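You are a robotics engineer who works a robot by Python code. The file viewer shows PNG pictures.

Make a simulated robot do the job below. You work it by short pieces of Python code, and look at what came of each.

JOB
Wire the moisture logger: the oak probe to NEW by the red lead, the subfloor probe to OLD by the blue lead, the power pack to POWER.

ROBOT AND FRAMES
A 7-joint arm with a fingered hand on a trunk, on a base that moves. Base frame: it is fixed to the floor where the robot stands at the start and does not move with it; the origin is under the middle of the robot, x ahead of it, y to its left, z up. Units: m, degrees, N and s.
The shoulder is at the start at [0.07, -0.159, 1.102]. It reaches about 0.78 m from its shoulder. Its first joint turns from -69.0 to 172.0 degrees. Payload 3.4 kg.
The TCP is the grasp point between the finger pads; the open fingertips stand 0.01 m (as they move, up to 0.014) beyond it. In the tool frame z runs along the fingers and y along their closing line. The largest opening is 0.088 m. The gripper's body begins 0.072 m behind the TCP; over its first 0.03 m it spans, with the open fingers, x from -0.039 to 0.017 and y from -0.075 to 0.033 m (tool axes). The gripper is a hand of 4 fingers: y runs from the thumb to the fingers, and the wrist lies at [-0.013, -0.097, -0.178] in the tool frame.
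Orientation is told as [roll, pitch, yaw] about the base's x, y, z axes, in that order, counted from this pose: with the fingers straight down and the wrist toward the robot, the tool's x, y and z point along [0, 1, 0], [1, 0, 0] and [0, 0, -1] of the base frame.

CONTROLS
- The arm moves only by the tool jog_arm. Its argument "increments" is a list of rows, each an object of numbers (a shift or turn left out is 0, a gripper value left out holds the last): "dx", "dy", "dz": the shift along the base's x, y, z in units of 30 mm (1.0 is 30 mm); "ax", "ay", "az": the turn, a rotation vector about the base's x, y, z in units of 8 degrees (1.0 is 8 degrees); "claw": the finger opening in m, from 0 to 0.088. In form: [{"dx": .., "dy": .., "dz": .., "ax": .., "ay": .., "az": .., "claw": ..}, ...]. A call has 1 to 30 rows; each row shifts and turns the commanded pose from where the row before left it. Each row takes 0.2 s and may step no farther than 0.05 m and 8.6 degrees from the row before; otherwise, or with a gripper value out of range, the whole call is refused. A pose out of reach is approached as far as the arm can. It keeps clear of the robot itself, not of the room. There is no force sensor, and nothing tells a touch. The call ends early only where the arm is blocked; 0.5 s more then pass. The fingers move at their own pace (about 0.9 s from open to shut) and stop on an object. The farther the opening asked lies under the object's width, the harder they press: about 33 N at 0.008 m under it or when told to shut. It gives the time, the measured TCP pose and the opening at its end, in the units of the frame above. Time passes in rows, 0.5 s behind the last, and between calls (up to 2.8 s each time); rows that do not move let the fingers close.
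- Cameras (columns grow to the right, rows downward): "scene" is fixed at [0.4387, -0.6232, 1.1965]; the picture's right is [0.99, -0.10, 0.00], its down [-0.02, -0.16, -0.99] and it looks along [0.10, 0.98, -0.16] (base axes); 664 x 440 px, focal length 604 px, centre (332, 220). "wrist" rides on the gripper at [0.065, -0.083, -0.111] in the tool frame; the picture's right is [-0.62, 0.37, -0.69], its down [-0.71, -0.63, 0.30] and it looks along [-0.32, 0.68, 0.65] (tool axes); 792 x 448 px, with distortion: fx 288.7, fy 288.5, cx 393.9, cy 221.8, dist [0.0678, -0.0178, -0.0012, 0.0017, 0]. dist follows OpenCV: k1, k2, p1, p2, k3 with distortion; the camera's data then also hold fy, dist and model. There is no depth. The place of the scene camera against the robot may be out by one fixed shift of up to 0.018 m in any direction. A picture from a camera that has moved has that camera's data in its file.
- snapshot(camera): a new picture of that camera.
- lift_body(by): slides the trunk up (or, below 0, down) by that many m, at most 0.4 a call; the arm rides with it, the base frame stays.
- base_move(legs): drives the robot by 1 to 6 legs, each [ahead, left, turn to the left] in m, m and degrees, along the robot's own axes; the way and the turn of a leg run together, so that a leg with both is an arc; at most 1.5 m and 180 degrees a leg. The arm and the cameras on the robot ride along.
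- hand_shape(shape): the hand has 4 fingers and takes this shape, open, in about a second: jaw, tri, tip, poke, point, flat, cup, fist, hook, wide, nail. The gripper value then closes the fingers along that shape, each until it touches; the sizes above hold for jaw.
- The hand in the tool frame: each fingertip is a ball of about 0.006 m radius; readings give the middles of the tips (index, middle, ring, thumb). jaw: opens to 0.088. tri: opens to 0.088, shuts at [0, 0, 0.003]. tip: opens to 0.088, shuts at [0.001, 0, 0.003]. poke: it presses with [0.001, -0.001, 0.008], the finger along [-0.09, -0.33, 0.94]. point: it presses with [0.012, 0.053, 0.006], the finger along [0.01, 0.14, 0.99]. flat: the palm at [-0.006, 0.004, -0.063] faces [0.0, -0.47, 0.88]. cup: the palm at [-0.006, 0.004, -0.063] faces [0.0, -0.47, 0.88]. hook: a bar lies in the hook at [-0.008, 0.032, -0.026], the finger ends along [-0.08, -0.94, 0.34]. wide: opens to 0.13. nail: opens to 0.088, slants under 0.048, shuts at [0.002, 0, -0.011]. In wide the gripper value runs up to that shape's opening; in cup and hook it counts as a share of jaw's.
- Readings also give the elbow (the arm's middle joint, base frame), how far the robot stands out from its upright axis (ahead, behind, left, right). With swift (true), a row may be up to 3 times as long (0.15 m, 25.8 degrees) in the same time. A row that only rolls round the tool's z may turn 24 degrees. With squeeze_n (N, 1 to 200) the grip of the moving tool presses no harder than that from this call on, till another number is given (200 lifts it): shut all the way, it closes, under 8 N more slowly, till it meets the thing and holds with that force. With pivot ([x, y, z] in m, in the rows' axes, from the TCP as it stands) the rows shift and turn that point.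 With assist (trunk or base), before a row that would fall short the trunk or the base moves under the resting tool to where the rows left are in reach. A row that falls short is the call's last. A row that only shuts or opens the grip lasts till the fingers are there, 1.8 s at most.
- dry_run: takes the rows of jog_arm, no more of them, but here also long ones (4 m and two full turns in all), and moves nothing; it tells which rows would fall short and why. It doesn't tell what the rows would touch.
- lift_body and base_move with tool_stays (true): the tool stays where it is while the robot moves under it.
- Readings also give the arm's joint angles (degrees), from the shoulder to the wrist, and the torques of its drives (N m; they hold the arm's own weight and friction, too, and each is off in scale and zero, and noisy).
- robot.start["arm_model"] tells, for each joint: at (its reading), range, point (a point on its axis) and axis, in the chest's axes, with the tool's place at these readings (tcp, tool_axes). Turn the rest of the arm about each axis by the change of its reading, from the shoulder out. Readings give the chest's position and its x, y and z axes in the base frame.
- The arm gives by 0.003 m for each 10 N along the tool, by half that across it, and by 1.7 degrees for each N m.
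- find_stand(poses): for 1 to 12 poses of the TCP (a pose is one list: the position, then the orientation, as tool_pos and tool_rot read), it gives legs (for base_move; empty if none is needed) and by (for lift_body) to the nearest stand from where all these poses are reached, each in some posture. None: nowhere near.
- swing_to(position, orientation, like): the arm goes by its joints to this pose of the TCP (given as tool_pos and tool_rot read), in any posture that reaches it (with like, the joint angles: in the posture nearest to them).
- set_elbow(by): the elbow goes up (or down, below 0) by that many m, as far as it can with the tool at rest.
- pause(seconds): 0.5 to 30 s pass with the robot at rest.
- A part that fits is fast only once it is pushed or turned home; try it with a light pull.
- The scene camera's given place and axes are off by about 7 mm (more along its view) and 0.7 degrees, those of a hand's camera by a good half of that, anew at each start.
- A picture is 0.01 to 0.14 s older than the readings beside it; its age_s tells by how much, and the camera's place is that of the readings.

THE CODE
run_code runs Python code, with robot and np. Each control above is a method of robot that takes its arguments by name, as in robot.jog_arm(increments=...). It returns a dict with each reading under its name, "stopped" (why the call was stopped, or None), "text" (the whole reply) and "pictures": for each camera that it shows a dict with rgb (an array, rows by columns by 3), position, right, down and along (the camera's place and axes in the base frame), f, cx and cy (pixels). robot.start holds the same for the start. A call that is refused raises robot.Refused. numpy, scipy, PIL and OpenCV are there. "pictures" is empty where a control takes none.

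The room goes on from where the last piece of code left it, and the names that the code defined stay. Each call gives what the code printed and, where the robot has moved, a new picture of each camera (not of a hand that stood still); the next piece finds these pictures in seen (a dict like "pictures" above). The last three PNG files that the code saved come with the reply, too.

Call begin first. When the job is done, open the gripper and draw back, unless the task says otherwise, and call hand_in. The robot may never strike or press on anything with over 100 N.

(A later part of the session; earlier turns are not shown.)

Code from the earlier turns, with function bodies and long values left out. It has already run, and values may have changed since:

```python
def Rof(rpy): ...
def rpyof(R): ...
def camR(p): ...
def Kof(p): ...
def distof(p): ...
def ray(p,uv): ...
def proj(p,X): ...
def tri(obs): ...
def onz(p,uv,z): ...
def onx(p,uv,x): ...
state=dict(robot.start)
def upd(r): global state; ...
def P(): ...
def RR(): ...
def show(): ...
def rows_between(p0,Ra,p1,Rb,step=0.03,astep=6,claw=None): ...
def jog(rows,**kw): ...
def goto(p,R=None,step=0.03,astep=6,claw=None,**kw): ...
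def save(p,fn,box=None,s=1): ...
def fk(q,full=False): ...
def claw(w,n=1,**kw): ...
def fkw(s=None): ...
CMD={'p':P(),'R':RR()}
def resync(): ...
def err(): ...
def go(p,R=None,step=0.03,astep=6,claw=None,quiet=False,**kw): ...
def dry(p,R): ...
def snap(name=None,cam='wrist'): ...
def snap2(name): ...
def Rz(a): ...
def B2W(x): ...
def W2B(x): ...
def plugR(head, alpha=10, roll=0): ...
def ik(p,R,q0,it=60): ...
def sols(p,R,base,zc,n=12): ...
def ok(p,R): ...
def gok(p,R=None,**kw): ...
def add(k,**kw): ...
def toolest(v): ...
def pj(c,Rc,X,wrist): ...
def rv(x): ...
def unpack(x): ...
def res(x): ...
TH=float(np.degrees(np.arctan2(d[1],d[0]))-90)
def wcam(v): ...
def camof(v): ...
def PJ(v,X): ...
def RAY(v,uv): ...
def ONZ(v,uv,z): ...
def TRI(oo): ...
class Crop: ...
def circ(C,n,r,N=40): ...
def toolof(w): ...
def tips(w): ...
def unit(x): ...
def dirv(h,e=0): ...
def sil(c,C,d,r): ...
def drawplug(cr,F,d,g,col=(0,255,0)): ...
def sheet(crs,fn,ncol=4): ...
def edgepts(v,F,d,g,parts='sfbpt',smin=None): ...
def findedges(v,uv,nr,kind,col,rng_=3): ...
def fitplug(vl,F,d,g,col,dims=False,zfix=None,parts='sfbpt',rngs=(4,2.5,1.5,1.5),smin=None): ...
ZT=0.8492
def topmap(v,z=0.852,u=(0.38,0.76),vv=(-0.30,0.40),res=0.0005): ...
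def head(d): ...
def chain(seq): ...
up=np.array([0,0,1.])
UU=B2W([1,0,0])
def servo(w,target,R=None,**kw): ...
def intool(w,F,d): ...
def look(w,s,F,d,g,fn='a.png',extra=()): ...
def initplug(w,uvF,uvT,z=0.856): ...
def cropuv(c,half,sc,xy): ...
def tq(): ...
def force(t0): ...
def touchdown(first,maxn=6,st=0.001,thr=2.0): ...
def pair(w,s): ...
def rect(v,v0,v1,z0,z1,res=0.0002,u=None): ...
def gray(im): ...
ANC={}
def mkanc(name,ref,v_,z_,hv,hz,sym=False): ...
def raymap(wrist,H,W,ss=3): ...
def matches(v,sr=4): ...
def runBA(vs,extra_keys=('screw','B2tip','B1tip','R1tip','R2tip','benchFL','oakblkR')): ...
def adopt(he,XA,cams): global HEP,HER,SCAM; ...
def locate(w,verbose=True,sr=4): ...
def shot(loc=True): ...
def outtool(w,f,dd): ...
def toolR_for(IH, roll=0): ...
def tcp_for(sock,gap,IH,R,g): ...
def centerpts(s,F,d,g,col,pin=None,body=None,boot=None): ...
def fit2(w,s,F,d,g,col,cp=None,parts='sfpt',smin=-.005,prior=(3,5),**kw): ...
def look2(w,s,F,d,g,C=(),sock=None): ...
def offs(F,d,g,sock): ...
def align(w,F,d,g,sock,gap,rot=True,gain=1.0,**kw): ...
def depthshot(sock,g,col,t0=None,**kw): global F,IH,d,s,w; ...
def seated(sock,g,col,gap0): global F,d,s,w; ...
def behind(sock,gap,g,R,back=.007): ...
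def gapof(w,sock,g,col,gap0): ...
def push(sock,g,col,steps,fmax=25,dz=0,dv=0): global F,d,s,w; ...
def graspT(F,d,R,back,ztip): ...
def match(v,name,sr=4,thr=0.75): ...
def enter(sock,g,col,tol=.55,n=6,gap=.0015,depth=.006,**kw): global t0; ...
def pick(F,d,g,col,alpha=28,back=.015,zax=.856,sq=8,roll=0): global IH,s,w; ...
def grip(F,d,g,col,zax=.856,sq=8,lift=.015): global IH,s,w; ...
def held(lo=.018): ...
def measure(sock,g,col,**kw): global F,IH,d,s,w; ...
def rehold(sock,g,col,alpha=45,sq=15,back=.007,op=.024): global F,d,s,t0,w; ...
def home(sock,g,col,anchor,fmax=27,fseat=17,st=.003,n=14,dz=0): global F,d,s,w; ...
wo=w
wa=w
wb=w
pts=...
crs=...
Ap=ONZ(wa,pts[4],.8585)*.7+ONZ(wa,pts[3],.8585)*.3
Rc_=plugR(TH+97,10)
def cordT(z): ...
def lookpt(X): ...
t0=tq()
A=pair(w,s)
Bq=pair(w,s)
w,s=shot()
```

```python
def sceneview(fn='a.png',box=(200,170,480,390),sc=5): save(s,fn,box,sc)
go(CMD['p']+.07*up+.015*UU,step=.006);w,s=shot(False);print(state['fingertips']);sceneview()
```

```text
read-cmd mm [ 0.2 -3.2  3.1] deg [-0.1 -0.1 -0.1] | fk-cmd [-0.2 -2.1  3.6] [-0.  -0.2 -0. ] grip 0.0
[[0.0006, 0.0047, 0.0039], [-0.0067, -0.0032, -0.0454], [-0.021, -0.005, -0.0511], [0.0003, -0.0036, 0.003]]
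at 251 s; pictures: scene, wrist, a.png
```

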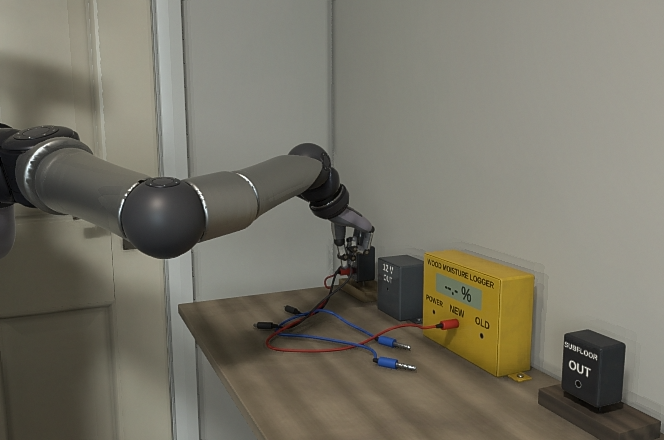

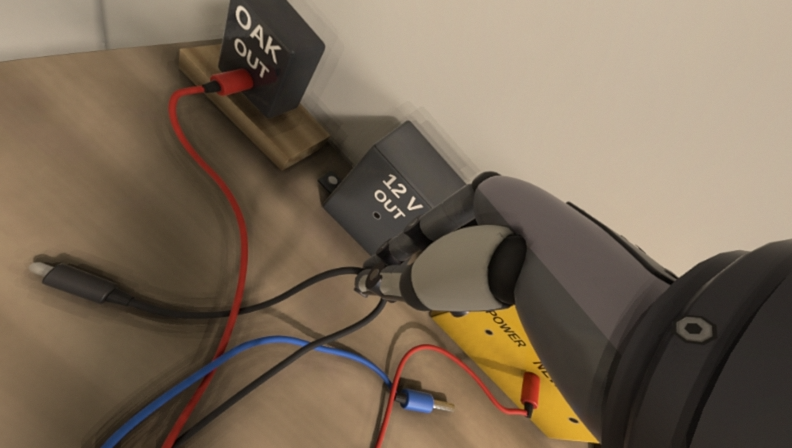

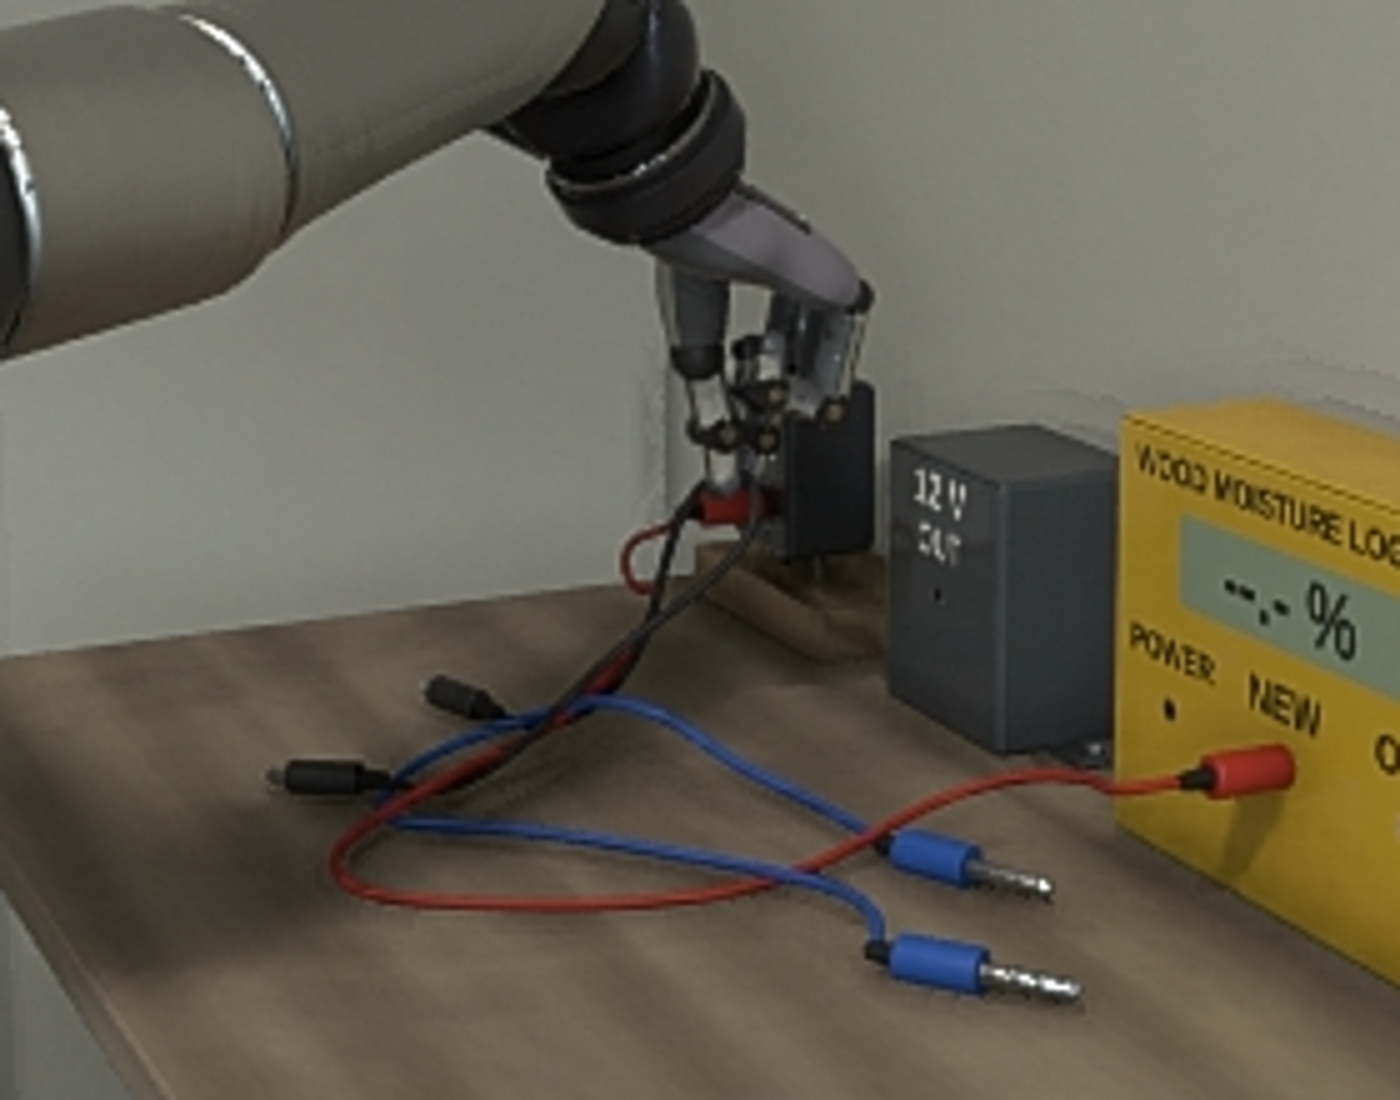

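```python
go(CMD['p']+.06*up+.005*UU,step=.005);w,s=shot(False);print(state['fingertips']);sceneview()
```

```text
read-cmd mm [ 0.8 -4.7  1.5] deg [-0.1 -0.  -0.2] | fk-cmd [ 1.  -3.2  2.6] [-0.1 -0.  -0.2] grip 0.0
[[0.0006, 0.0047, 0.0039], [-0.0067, -0.0032, -0.0454], [-0.021, -0.005, -0.0511], [0.0003, -0.0036, 0.003]]
at 254 s; pictures: scene, wrist, a.png
```

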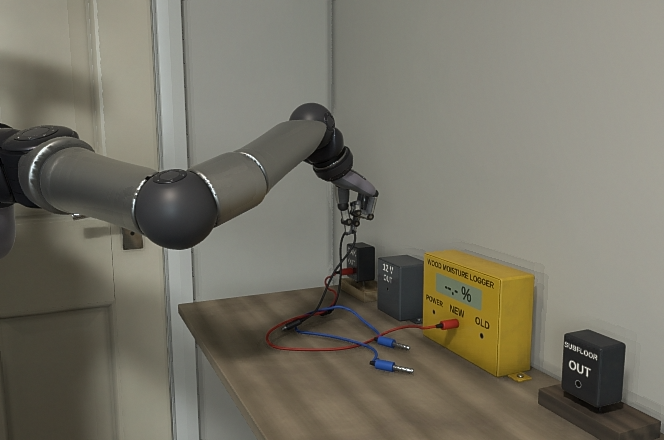

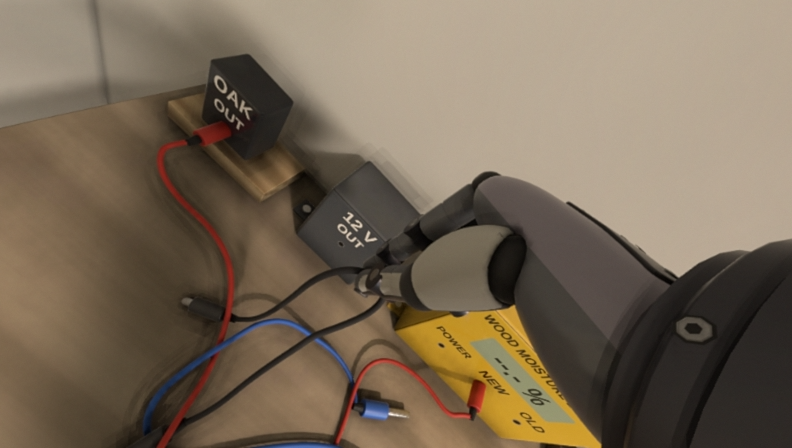

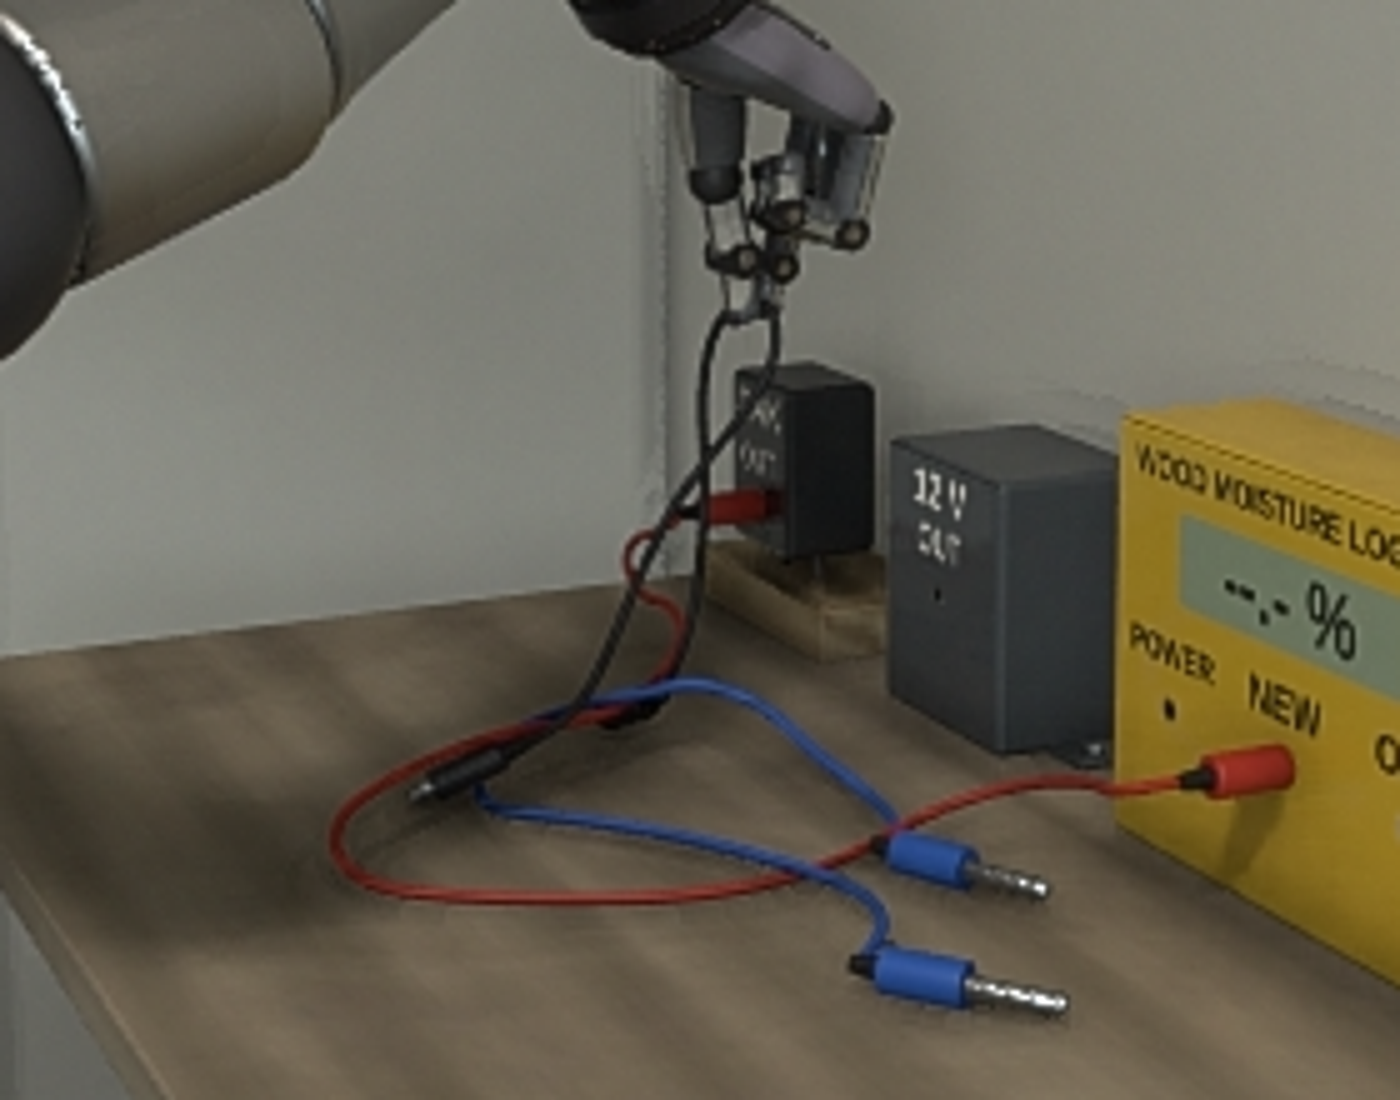

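```python
go(CMD['p']+.04*up,step=.004);w,s=shot(False);print(state['fingertips']);sceneview()
```

```text
read-cmd mm [ 2.  -3.6  2.1] deg [-0.1 -0.1 -0.1] | fk-cmd [ 1.4 -3.   2.4] [-0.1 -0.1 -0.1] grip 0.0
[[0.0006, 0.0047, 0.0039], [-0.0067, -0.0032, -0.0454], [-0.021, -0.005, -0.0511], [0.0003, -0.0036, 0.003]]
at 257 s; pictures: scene, wrist, a.png
```

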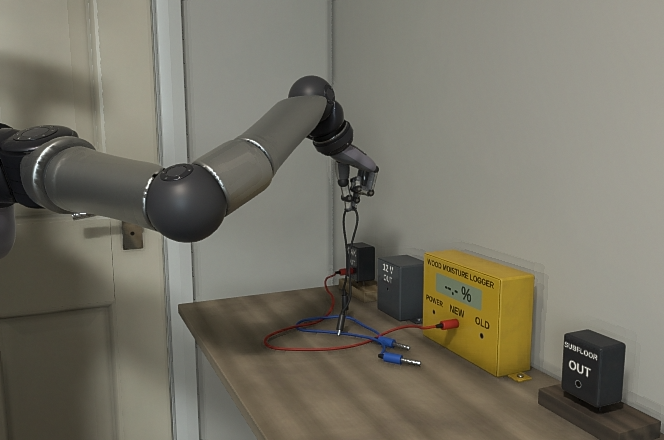

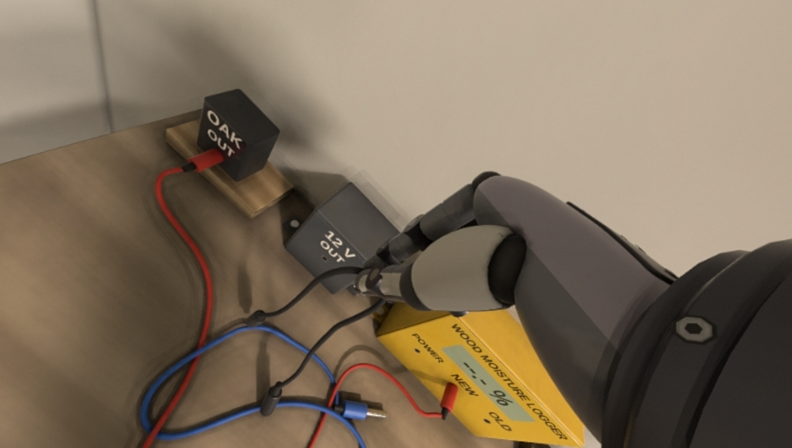

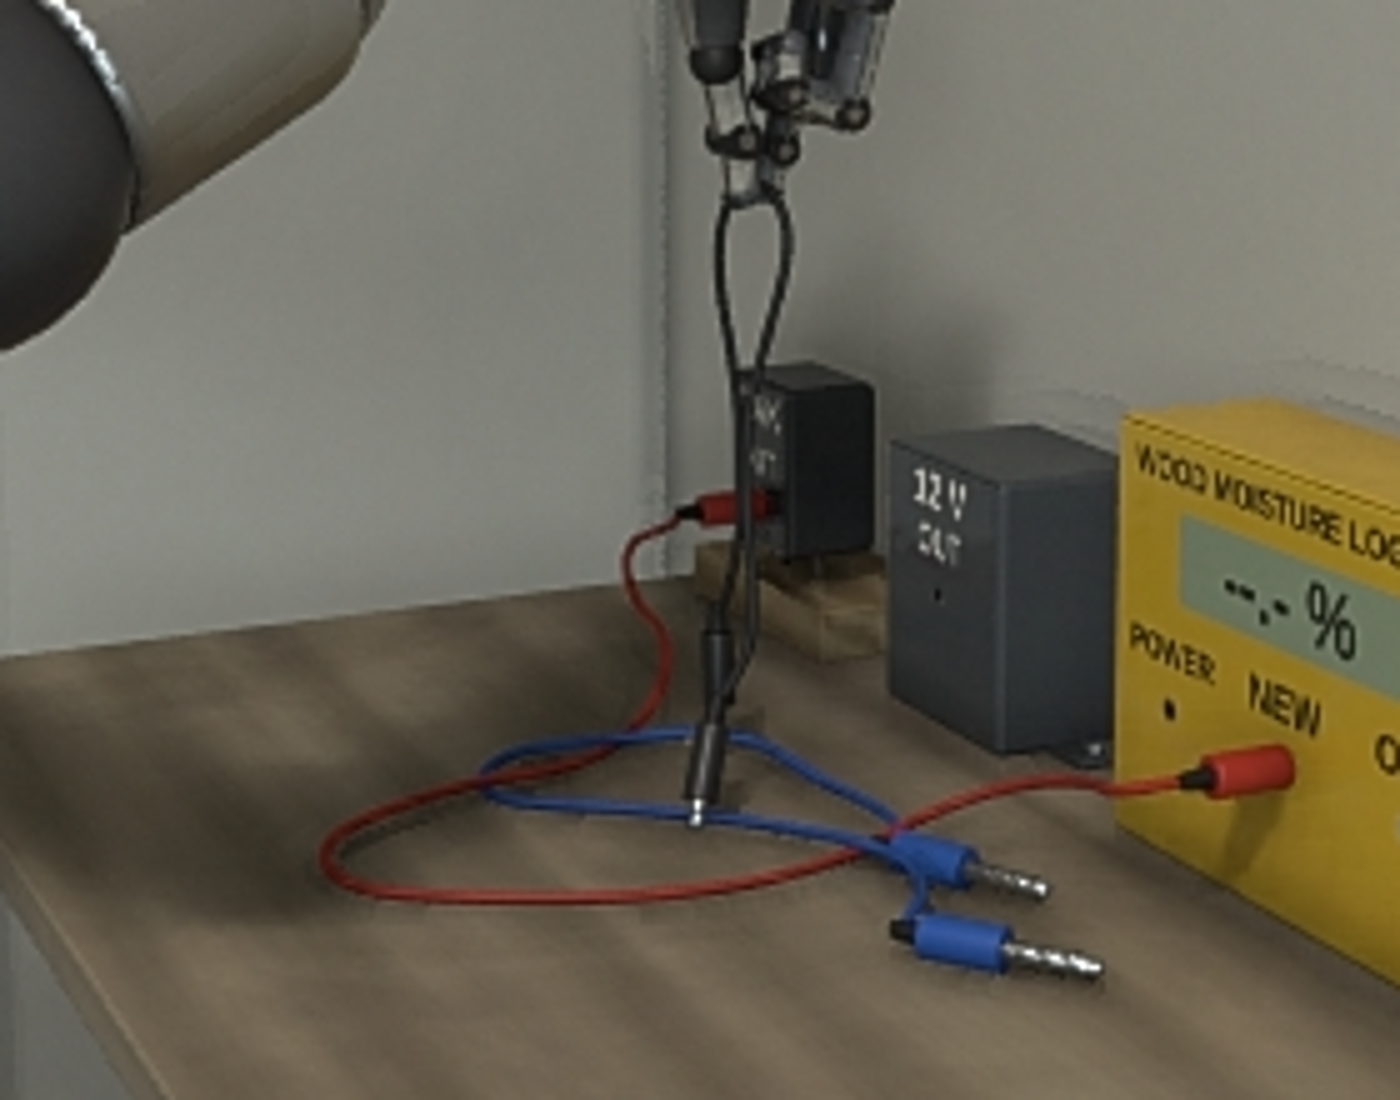

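```python
go(CMD['p']+.045*up,step=.005);w,s=shot(False);print(state['fingertips'],W2B(CMD['p']));sceneview()
zc=CMD['p'][2]
for hd,al,ro in[(115,10,-25),(115,10,25),(115,0,-35),(-65,10,0),(-65,10,25)]:
    R=plugR(TH+hd,al,ro);print(hd,al,ro,'wrist off',W2B(R@[-.013,-.097,-.178]))
    chain([(B2W([.575,.32,zc]),R),(B2W([.56,.313,zc-.06]),R),(B2W([.50,.285,zc-.15]),R),(B2W([.415,.245,ZT+.025]),R)])
```

```text
read-cmd mm [ 1.2 -3.8  0.3] deg [-0.1 -0.1 -0.2] | fk-cmd [ 0.4 -2.1  1.8] [-0.  -0.1 -0.1] grip 0.0
[[0.0006, 0.0047, 0.0039], [-0.0067, -0.0032, -0.0454], [-0.021, -0.005, -0.0511], [0.0003, -0.0036, 0.003]] [0.6388 0.1827 1.1015]
115 10 -25 wrist off [-0.1275 -0.1077  0.1158]
[3, 4, 6, 8] would fall short: row 5, 6, 7, 8 (row 5: joint 4 at its end (1 is at the shoulder); short by 0.013 m and 0.0 degrees; the last pose is in reach with the trunk moved by 0.05 m; with assist the robot looks for a place from which the rows are in reach)

115 10 25 wrist off [ 0.0051 -0.0459  0.1978]
[3, 4, 6, 8] every row is in reach

115 0 -35 wrist off [-0.1591 -0.0885  0.0902]
[3, 4, 6, 8] would fall short: row 4, 5, 6, 7, 8 (row 4: joint 4 at its end (1 is at the shoulder); short by 0.027 m and 0.0 degrees; the last pose is in reach with the trunk moved by 0.05 m; with assist the robot looks for a place from which the rows are in reach)

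-65 10 0 wrist off [0.0694 0.0806 0.173 ]
[11, 12, 14, 16] would fall short: row 5, 6, 7, 8, 9, 10, 11, 12, 13, 14, 15, 16 (row 5: joint 3, 6 at its end (1 is at the shoulder); short by 0.014 m and 14.0 degrees; another posture of the arm reaches the last pose; with assist the robot looks for a place from which the rows are in reach)

-65 10 25 wrist off [-0.0051  0.0459  0.1978]
[11, 12, 14, 16] would fall short: row 6, 7, 8, 9, 10, 11, 12, 13, 14 (row 6: joint 3, 6 at its end (1 is at the shoulder); short by 0.009 m and 8.0 degrees; another posture of the arm reaches the last pose; with assist the robot looks for a place from which the rows are in reach)
at 264 s; pictures: scene, wrist, a.png
```

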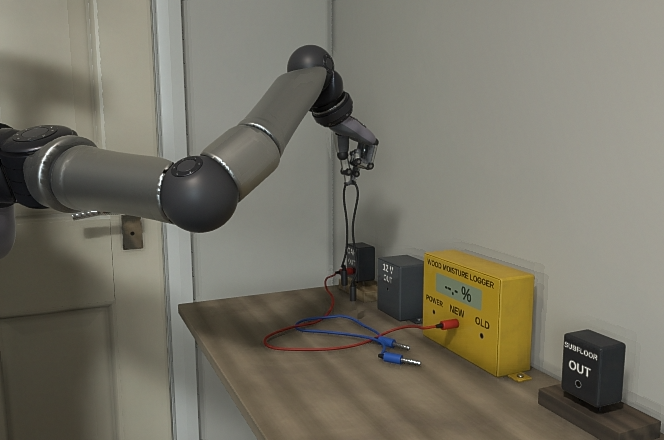

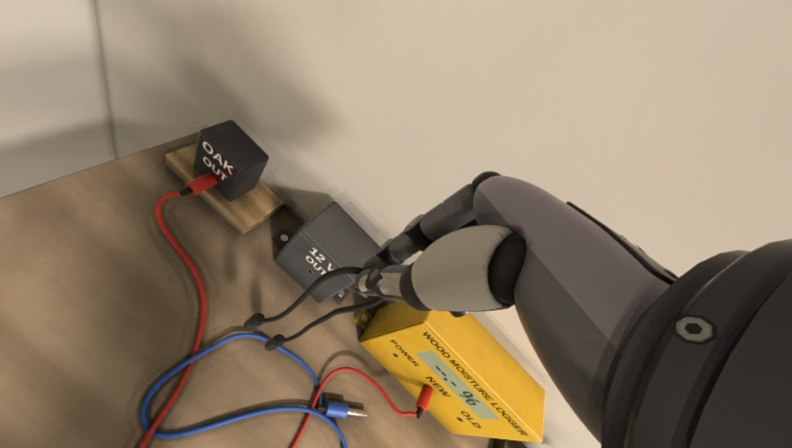

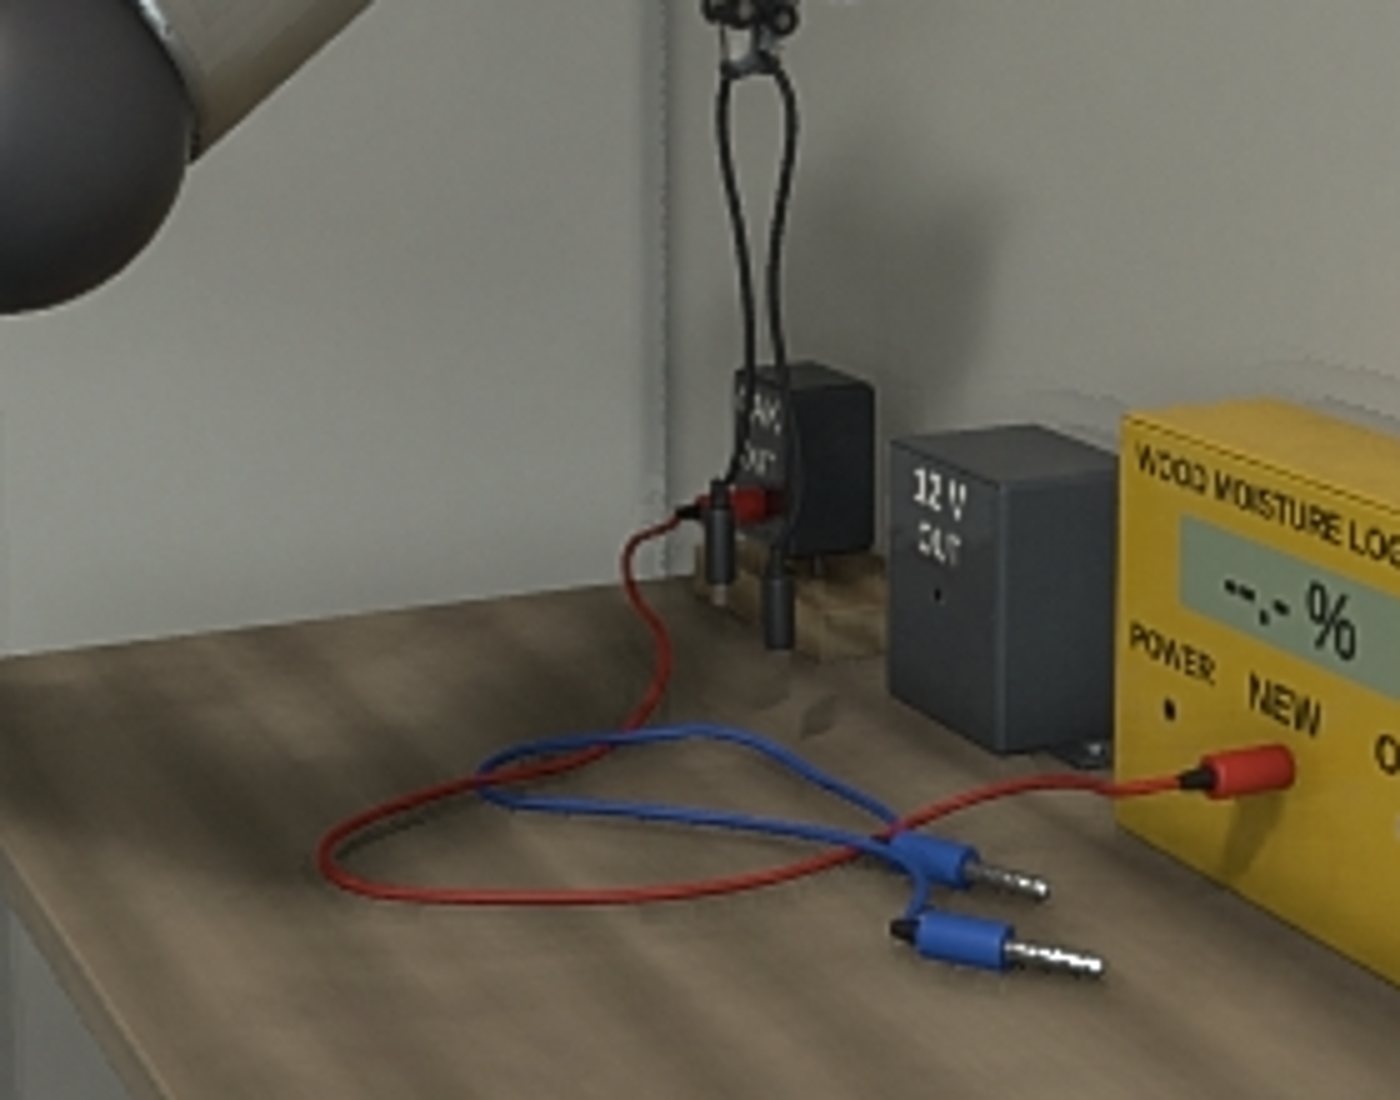

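```python
import inspect
names=['state','upd','show','resync','go','gok','ok','chain','claw','plugR','shot','toolof','tips','servo','initplug','fitplug','fit2','intool','outtool','toolR_for','tcp_for','pick','grip','held','measure','align','enter','depthshot','rehold','home','push','gapof','force','tq','sols','topmap','sceneview','pair','look','look2','Crop','sheet','save','ONZ','TRI','PJ','locate']
show();print(W2B(CMD['p']),list(ANC))
w,s=shot();save(w,'b.png',None,1.5);save(s,'a.png',(150,60,500,400),3)
```

```text
t 262.2 pos [0.5483, 0.3731, 1.1018] rot [10.2, -0.4, 25.6] grip 0.0 q [111.1, 113.2, 103.4, 103.2, 75.5, 87.3, -145.5] base [-0.0689, 0.2395, 72.1] chest [-0.0669, 0.2367, 1.1375] elbow [0.3309, 0.0967, 1.1153]
[0.6388 0.1827 1.1015] ['POWER', 'OLD', 'V12', 'SUB', 'tPO', 'tER', 'tNEW', 'tOLD', 'tpc', 'tdash', 'tWOOD', 'tGGER', 't12', 't12o', 'tOAK', 'tOAKo', 'tSUBo']
locate n=12 shift [-0.2  0.1  0. ] rms px 0.07 sd [0.17 0.2  0.14]
at 267 s; pictures: b.png, a.png
```

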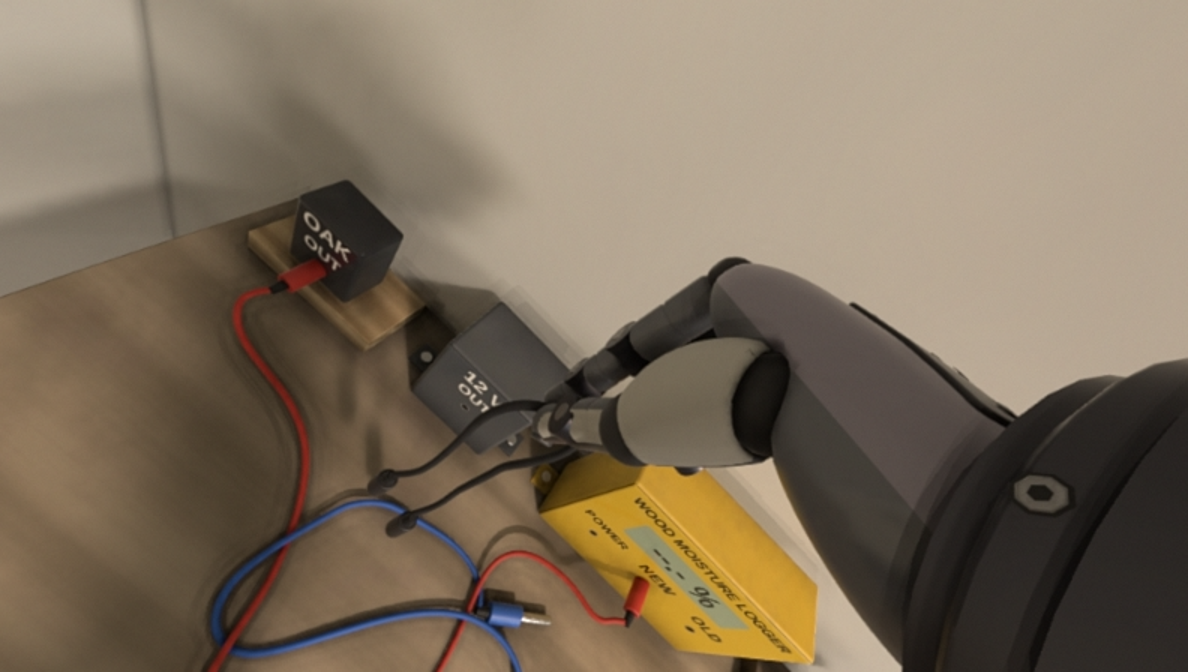

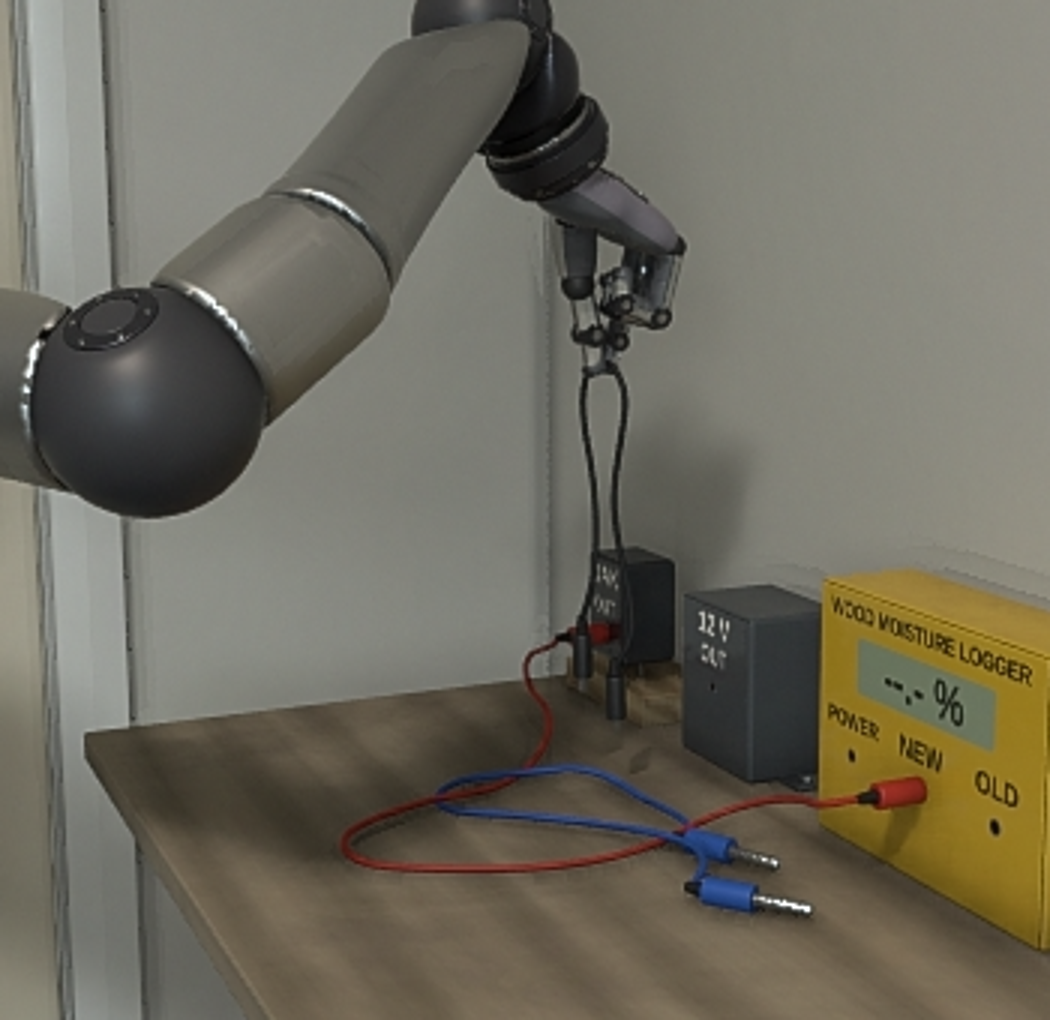

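```python
zc=CMD['p'][2];Rl=plugR(TH+115,10,25)
chain([(B2W([.575,.32,zc]),Rl),(B2W([.56,.313,zc-.06]),Rl),(B2W([.50,.285,zc-.15]),Rl),(B2W([.415,.245,ZT+.025]),Rl)])
gok(B2W([.575,.32,zc]),Rl,step=.008,astep=2.5)
robot.pause(seconds=1)
w,s=shot();save(w,'b.png',None,1.5);save(s,'a.png',(130,60,480,400),3);save(topmap(w,vv=(-.1,.45)),'c.png')
```

```text
[3, 4, 6, 8] every row is in reach

  read-cmd mm [ 2.6 -2.8  0.5] deg [-0.1 -0.1 -0.2] | fk-cmd [-0.5 -1.3  1.5] [-0.1 -0.2 -0.2] grip 0.0
locate n=4 shift [0.5 0.3 0.1] rms px 0.06 sd [0.35 0.43 0.44]
at 276 s; pictures: scene, wrist, b.png, a.png, c.png
```

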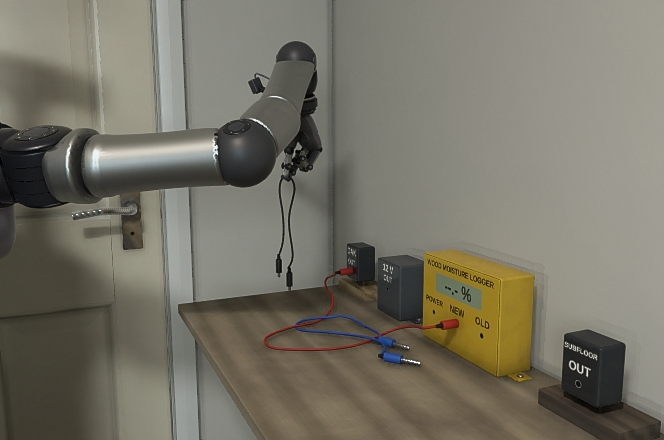

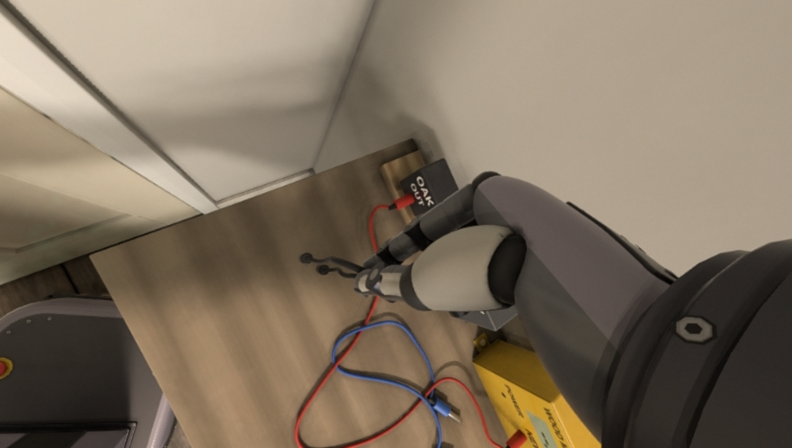

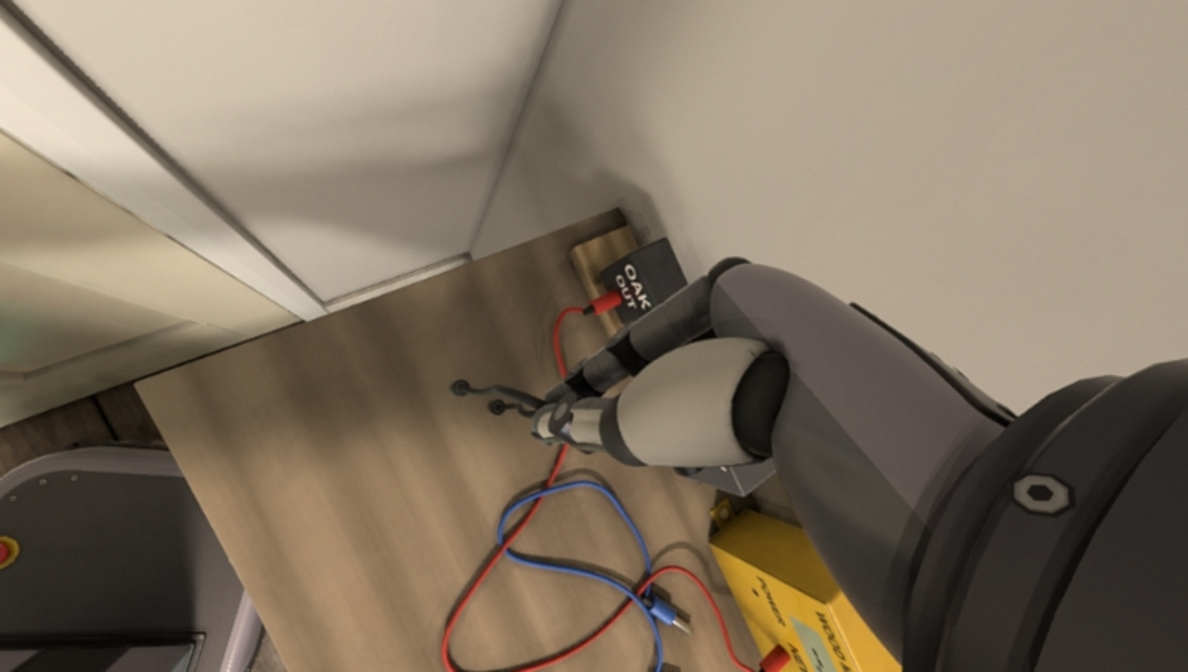

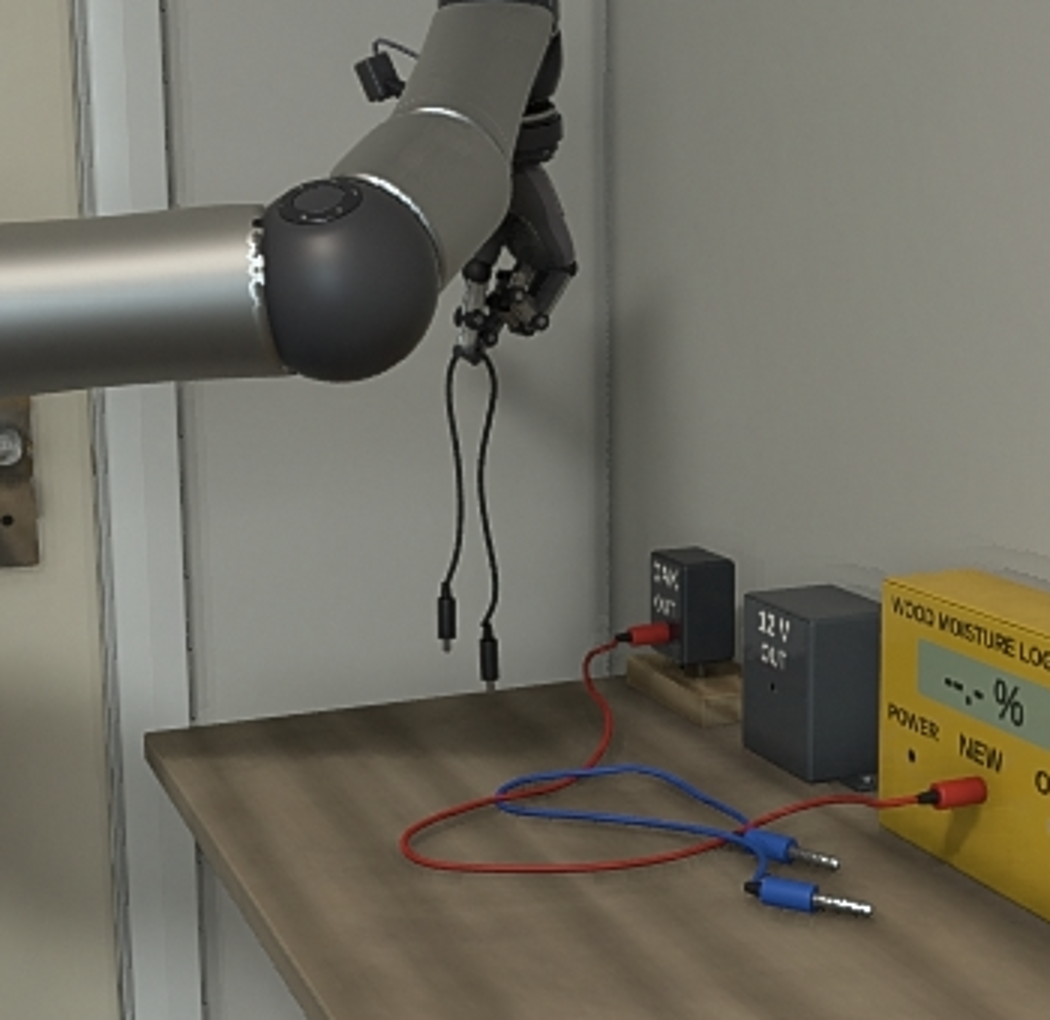

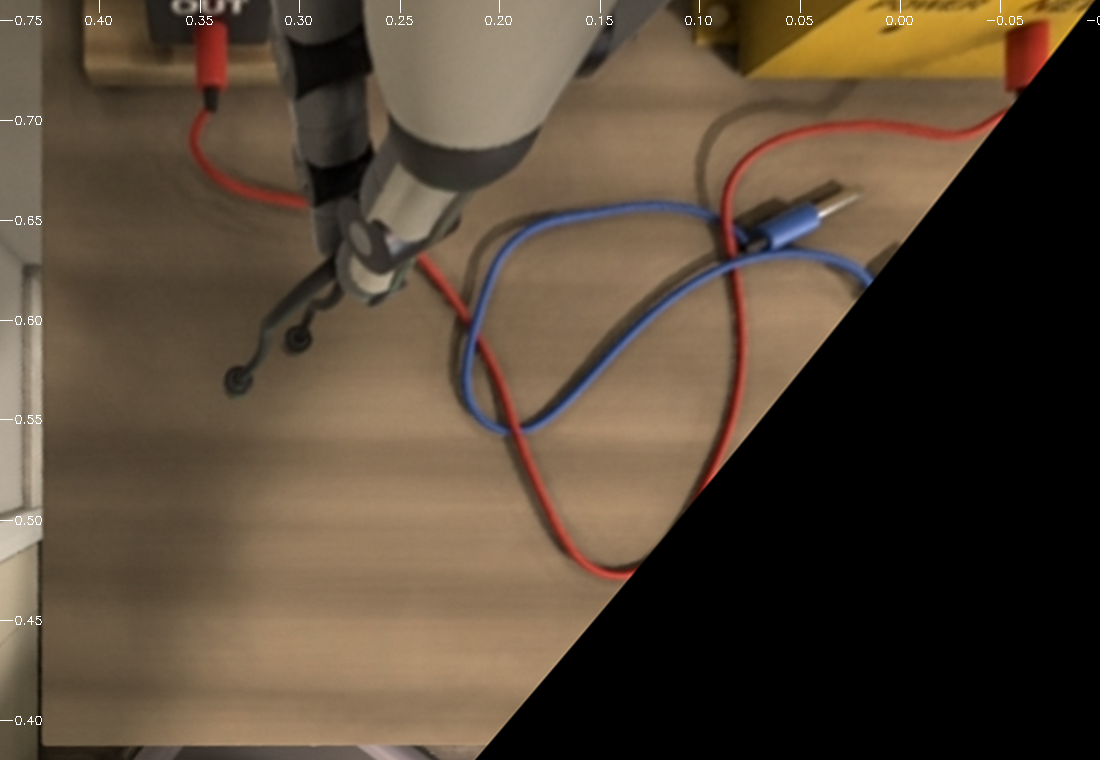

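```python
gok(B2W([.572,.318,zc-.025]),step=.006)
gok(B2W([.545,.307,zc-.06]),step=.005)
w,s=shot(False);A=Crop(s,PJ(s,B2W([.55,.31,.93]))[0],(70,70),6,1.3).im
gok(B2W([.50,.288,zc-.13]),step=.006)
w,s=shot();B=Crop(s,PJ(s,B2W([.55,.31,.93]))[0],(70,70),6,1.3).im
save(np.hstack([A,B]),'a.png');save(topmap(w,vv=(-.1,.45)),'c.png')
```

```text
read-cmd mm [ 3.3 -3.3  2.2] deg [-0.1 -0.1 -0.2] | fk-cmd [ 0.4 -3.   3.2] [-0.2 -0.2 -0.2] grip 0.0
  read-cmd mm [ 0.8 -3.3  3.2] deg [ 0.  -0.1 -0.3] | fk-cmd [-2.  -3.1  3.7] [-0.1 -0.2 -0.1] grip 0.0
  read-cmd mm [ 2.1 -4.7  2.2] deg [ 0.  -0.1 -0.3] | fk-cmd [ 1.1 -3.4  2. ] [-0.1 -0.2 -0.2] grip 0.0
locate n=2 shift [ 0.3 -0.1  0.4] rms px 0.02 sd [0.49 0.22 0.37]
at 288 s; pictures: scene, wrist, a.png, c.png
```

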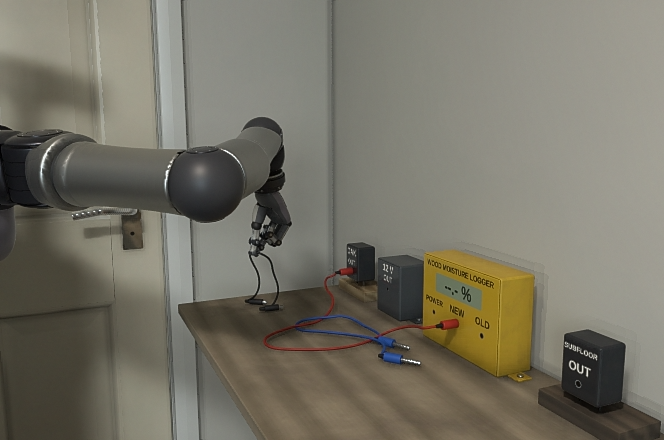

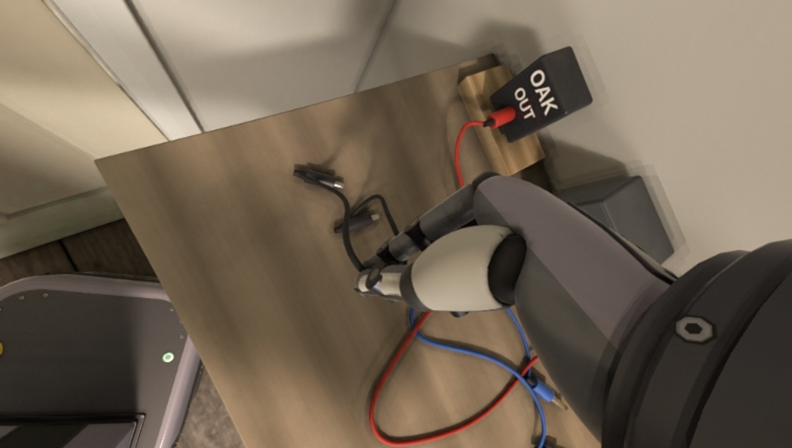

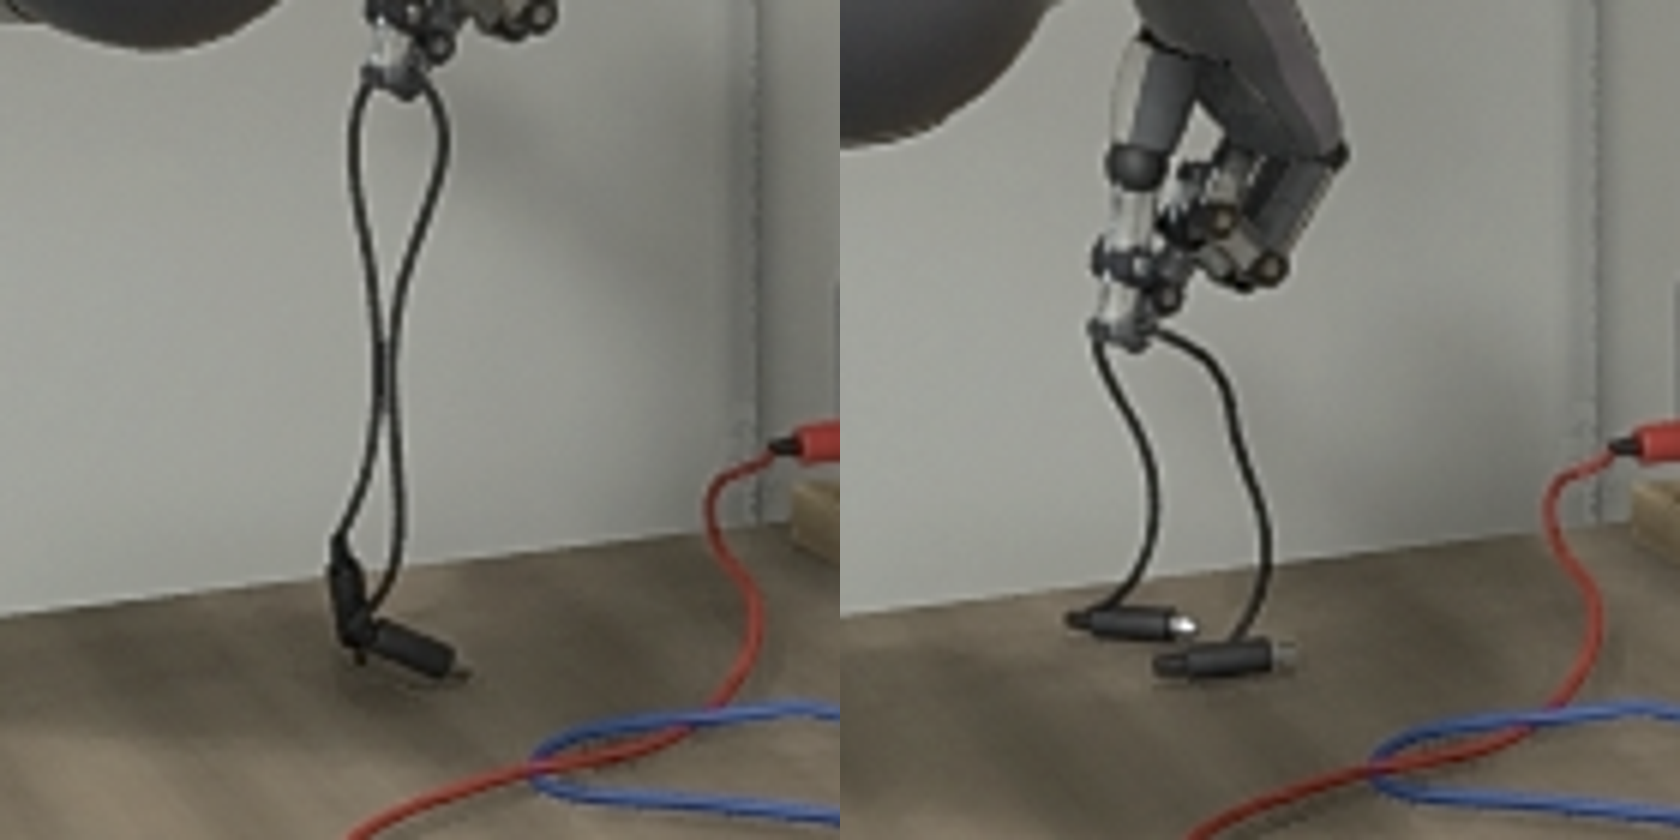

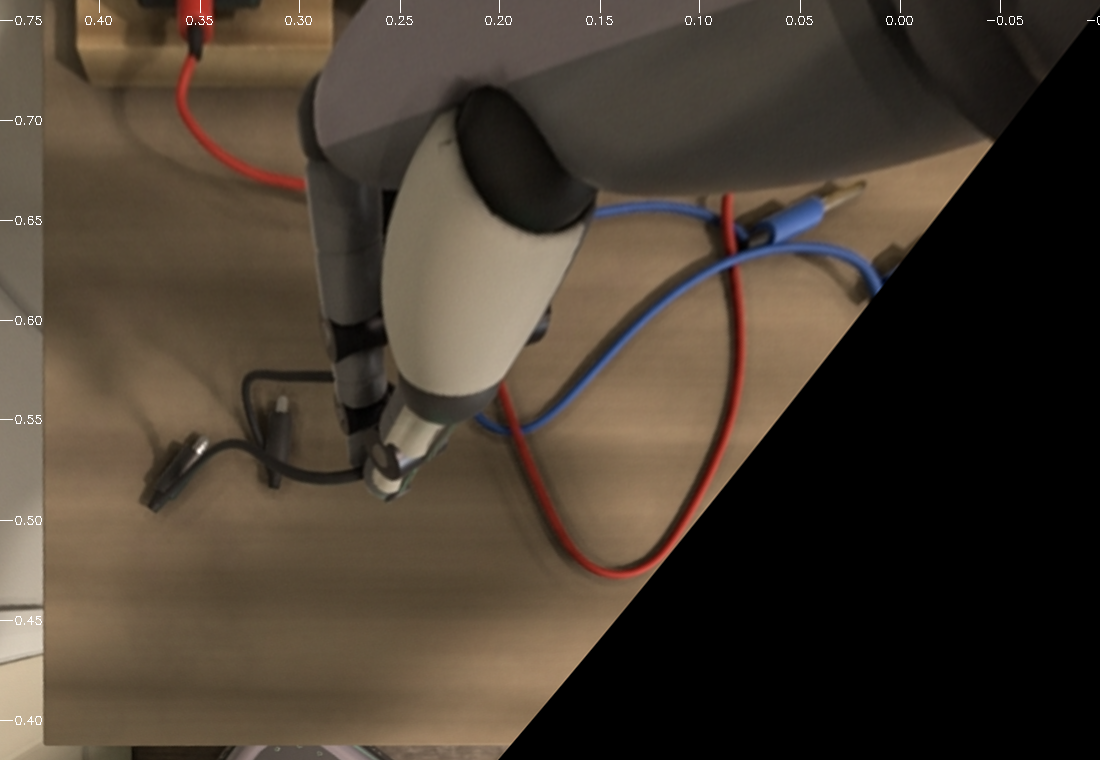

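```python
print(W2B(CMD['p']))
chain([(B2W([.44,.29,ZT+.125]),Rl),(B2W([.385,.285,ZT+.10]),Rl),(B2W([.385,.27,ZT+.05]),Rl),(B2W([.41,.25,ZT+.025]),Rl)])
gok(B2W([.44,.29,ZT+.125]),step=.006)
w,s=shot(False);A=Crop(s,PJ(s,B2W([.48,.31,.91]))[0],(70,60),6,1.3).im
gok(B2W([.39,.285,ZT+.095]),step=.006)
w,s=shot();B=Crop(s,PJ(s,B2W([.48,.31,.91]))[0],(70,60),6,1.3).im
save(np.hstack([A,B]),'a.png');save(topmap(w,u=(.34,.76),vv=(-.1,.45)),'c.png')
```

```text
[0.5    0.288  0.9715]
[1, 2, 3, 4] would fall short: row 2, 3 (row 2: joint 4 at its end (1 is at the shoulder); short by 0.02 m and 0.0 degrees; another posture of the arm reaches the last pose; with assist the robot looks for a place from which the rows are in reach)

  read-cmd mm [ 1.4 -4.1  1.4] deg [ 0.  -0.1 -0.3] | fk-cmd [ 0.6 -2.2  2.3] [-0.1 -0.3 -0.2] grip 0.0
would fall short: row 2 (row 2: joint 4 at its end (1 is at the shoulder); short by 0.016 m and 0.0 degrees; the last pose is in reach with the trunk moved by -0.1 m; with assist the robot looks for a place from which the rows are in reach)

Traceback (most recent call last):
  File "code83", line 5, in <module>
    gok(B2W([.39,.285,ZT+.095]),step=.006)
    ~~~^^^^^^^^^^^^^^^^^^^^^^^^^^^^^^^^^^^
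  File "code18", line 9, in gok
    if not ok(p,R): raise RuntimeError('out of reach')
                    ^^^^^^^^^^^^^^^^^^^^^^^^^^^^^^^^^^
RuntimeError: out of reach
at 290 s; pictures: scene, wrist
```

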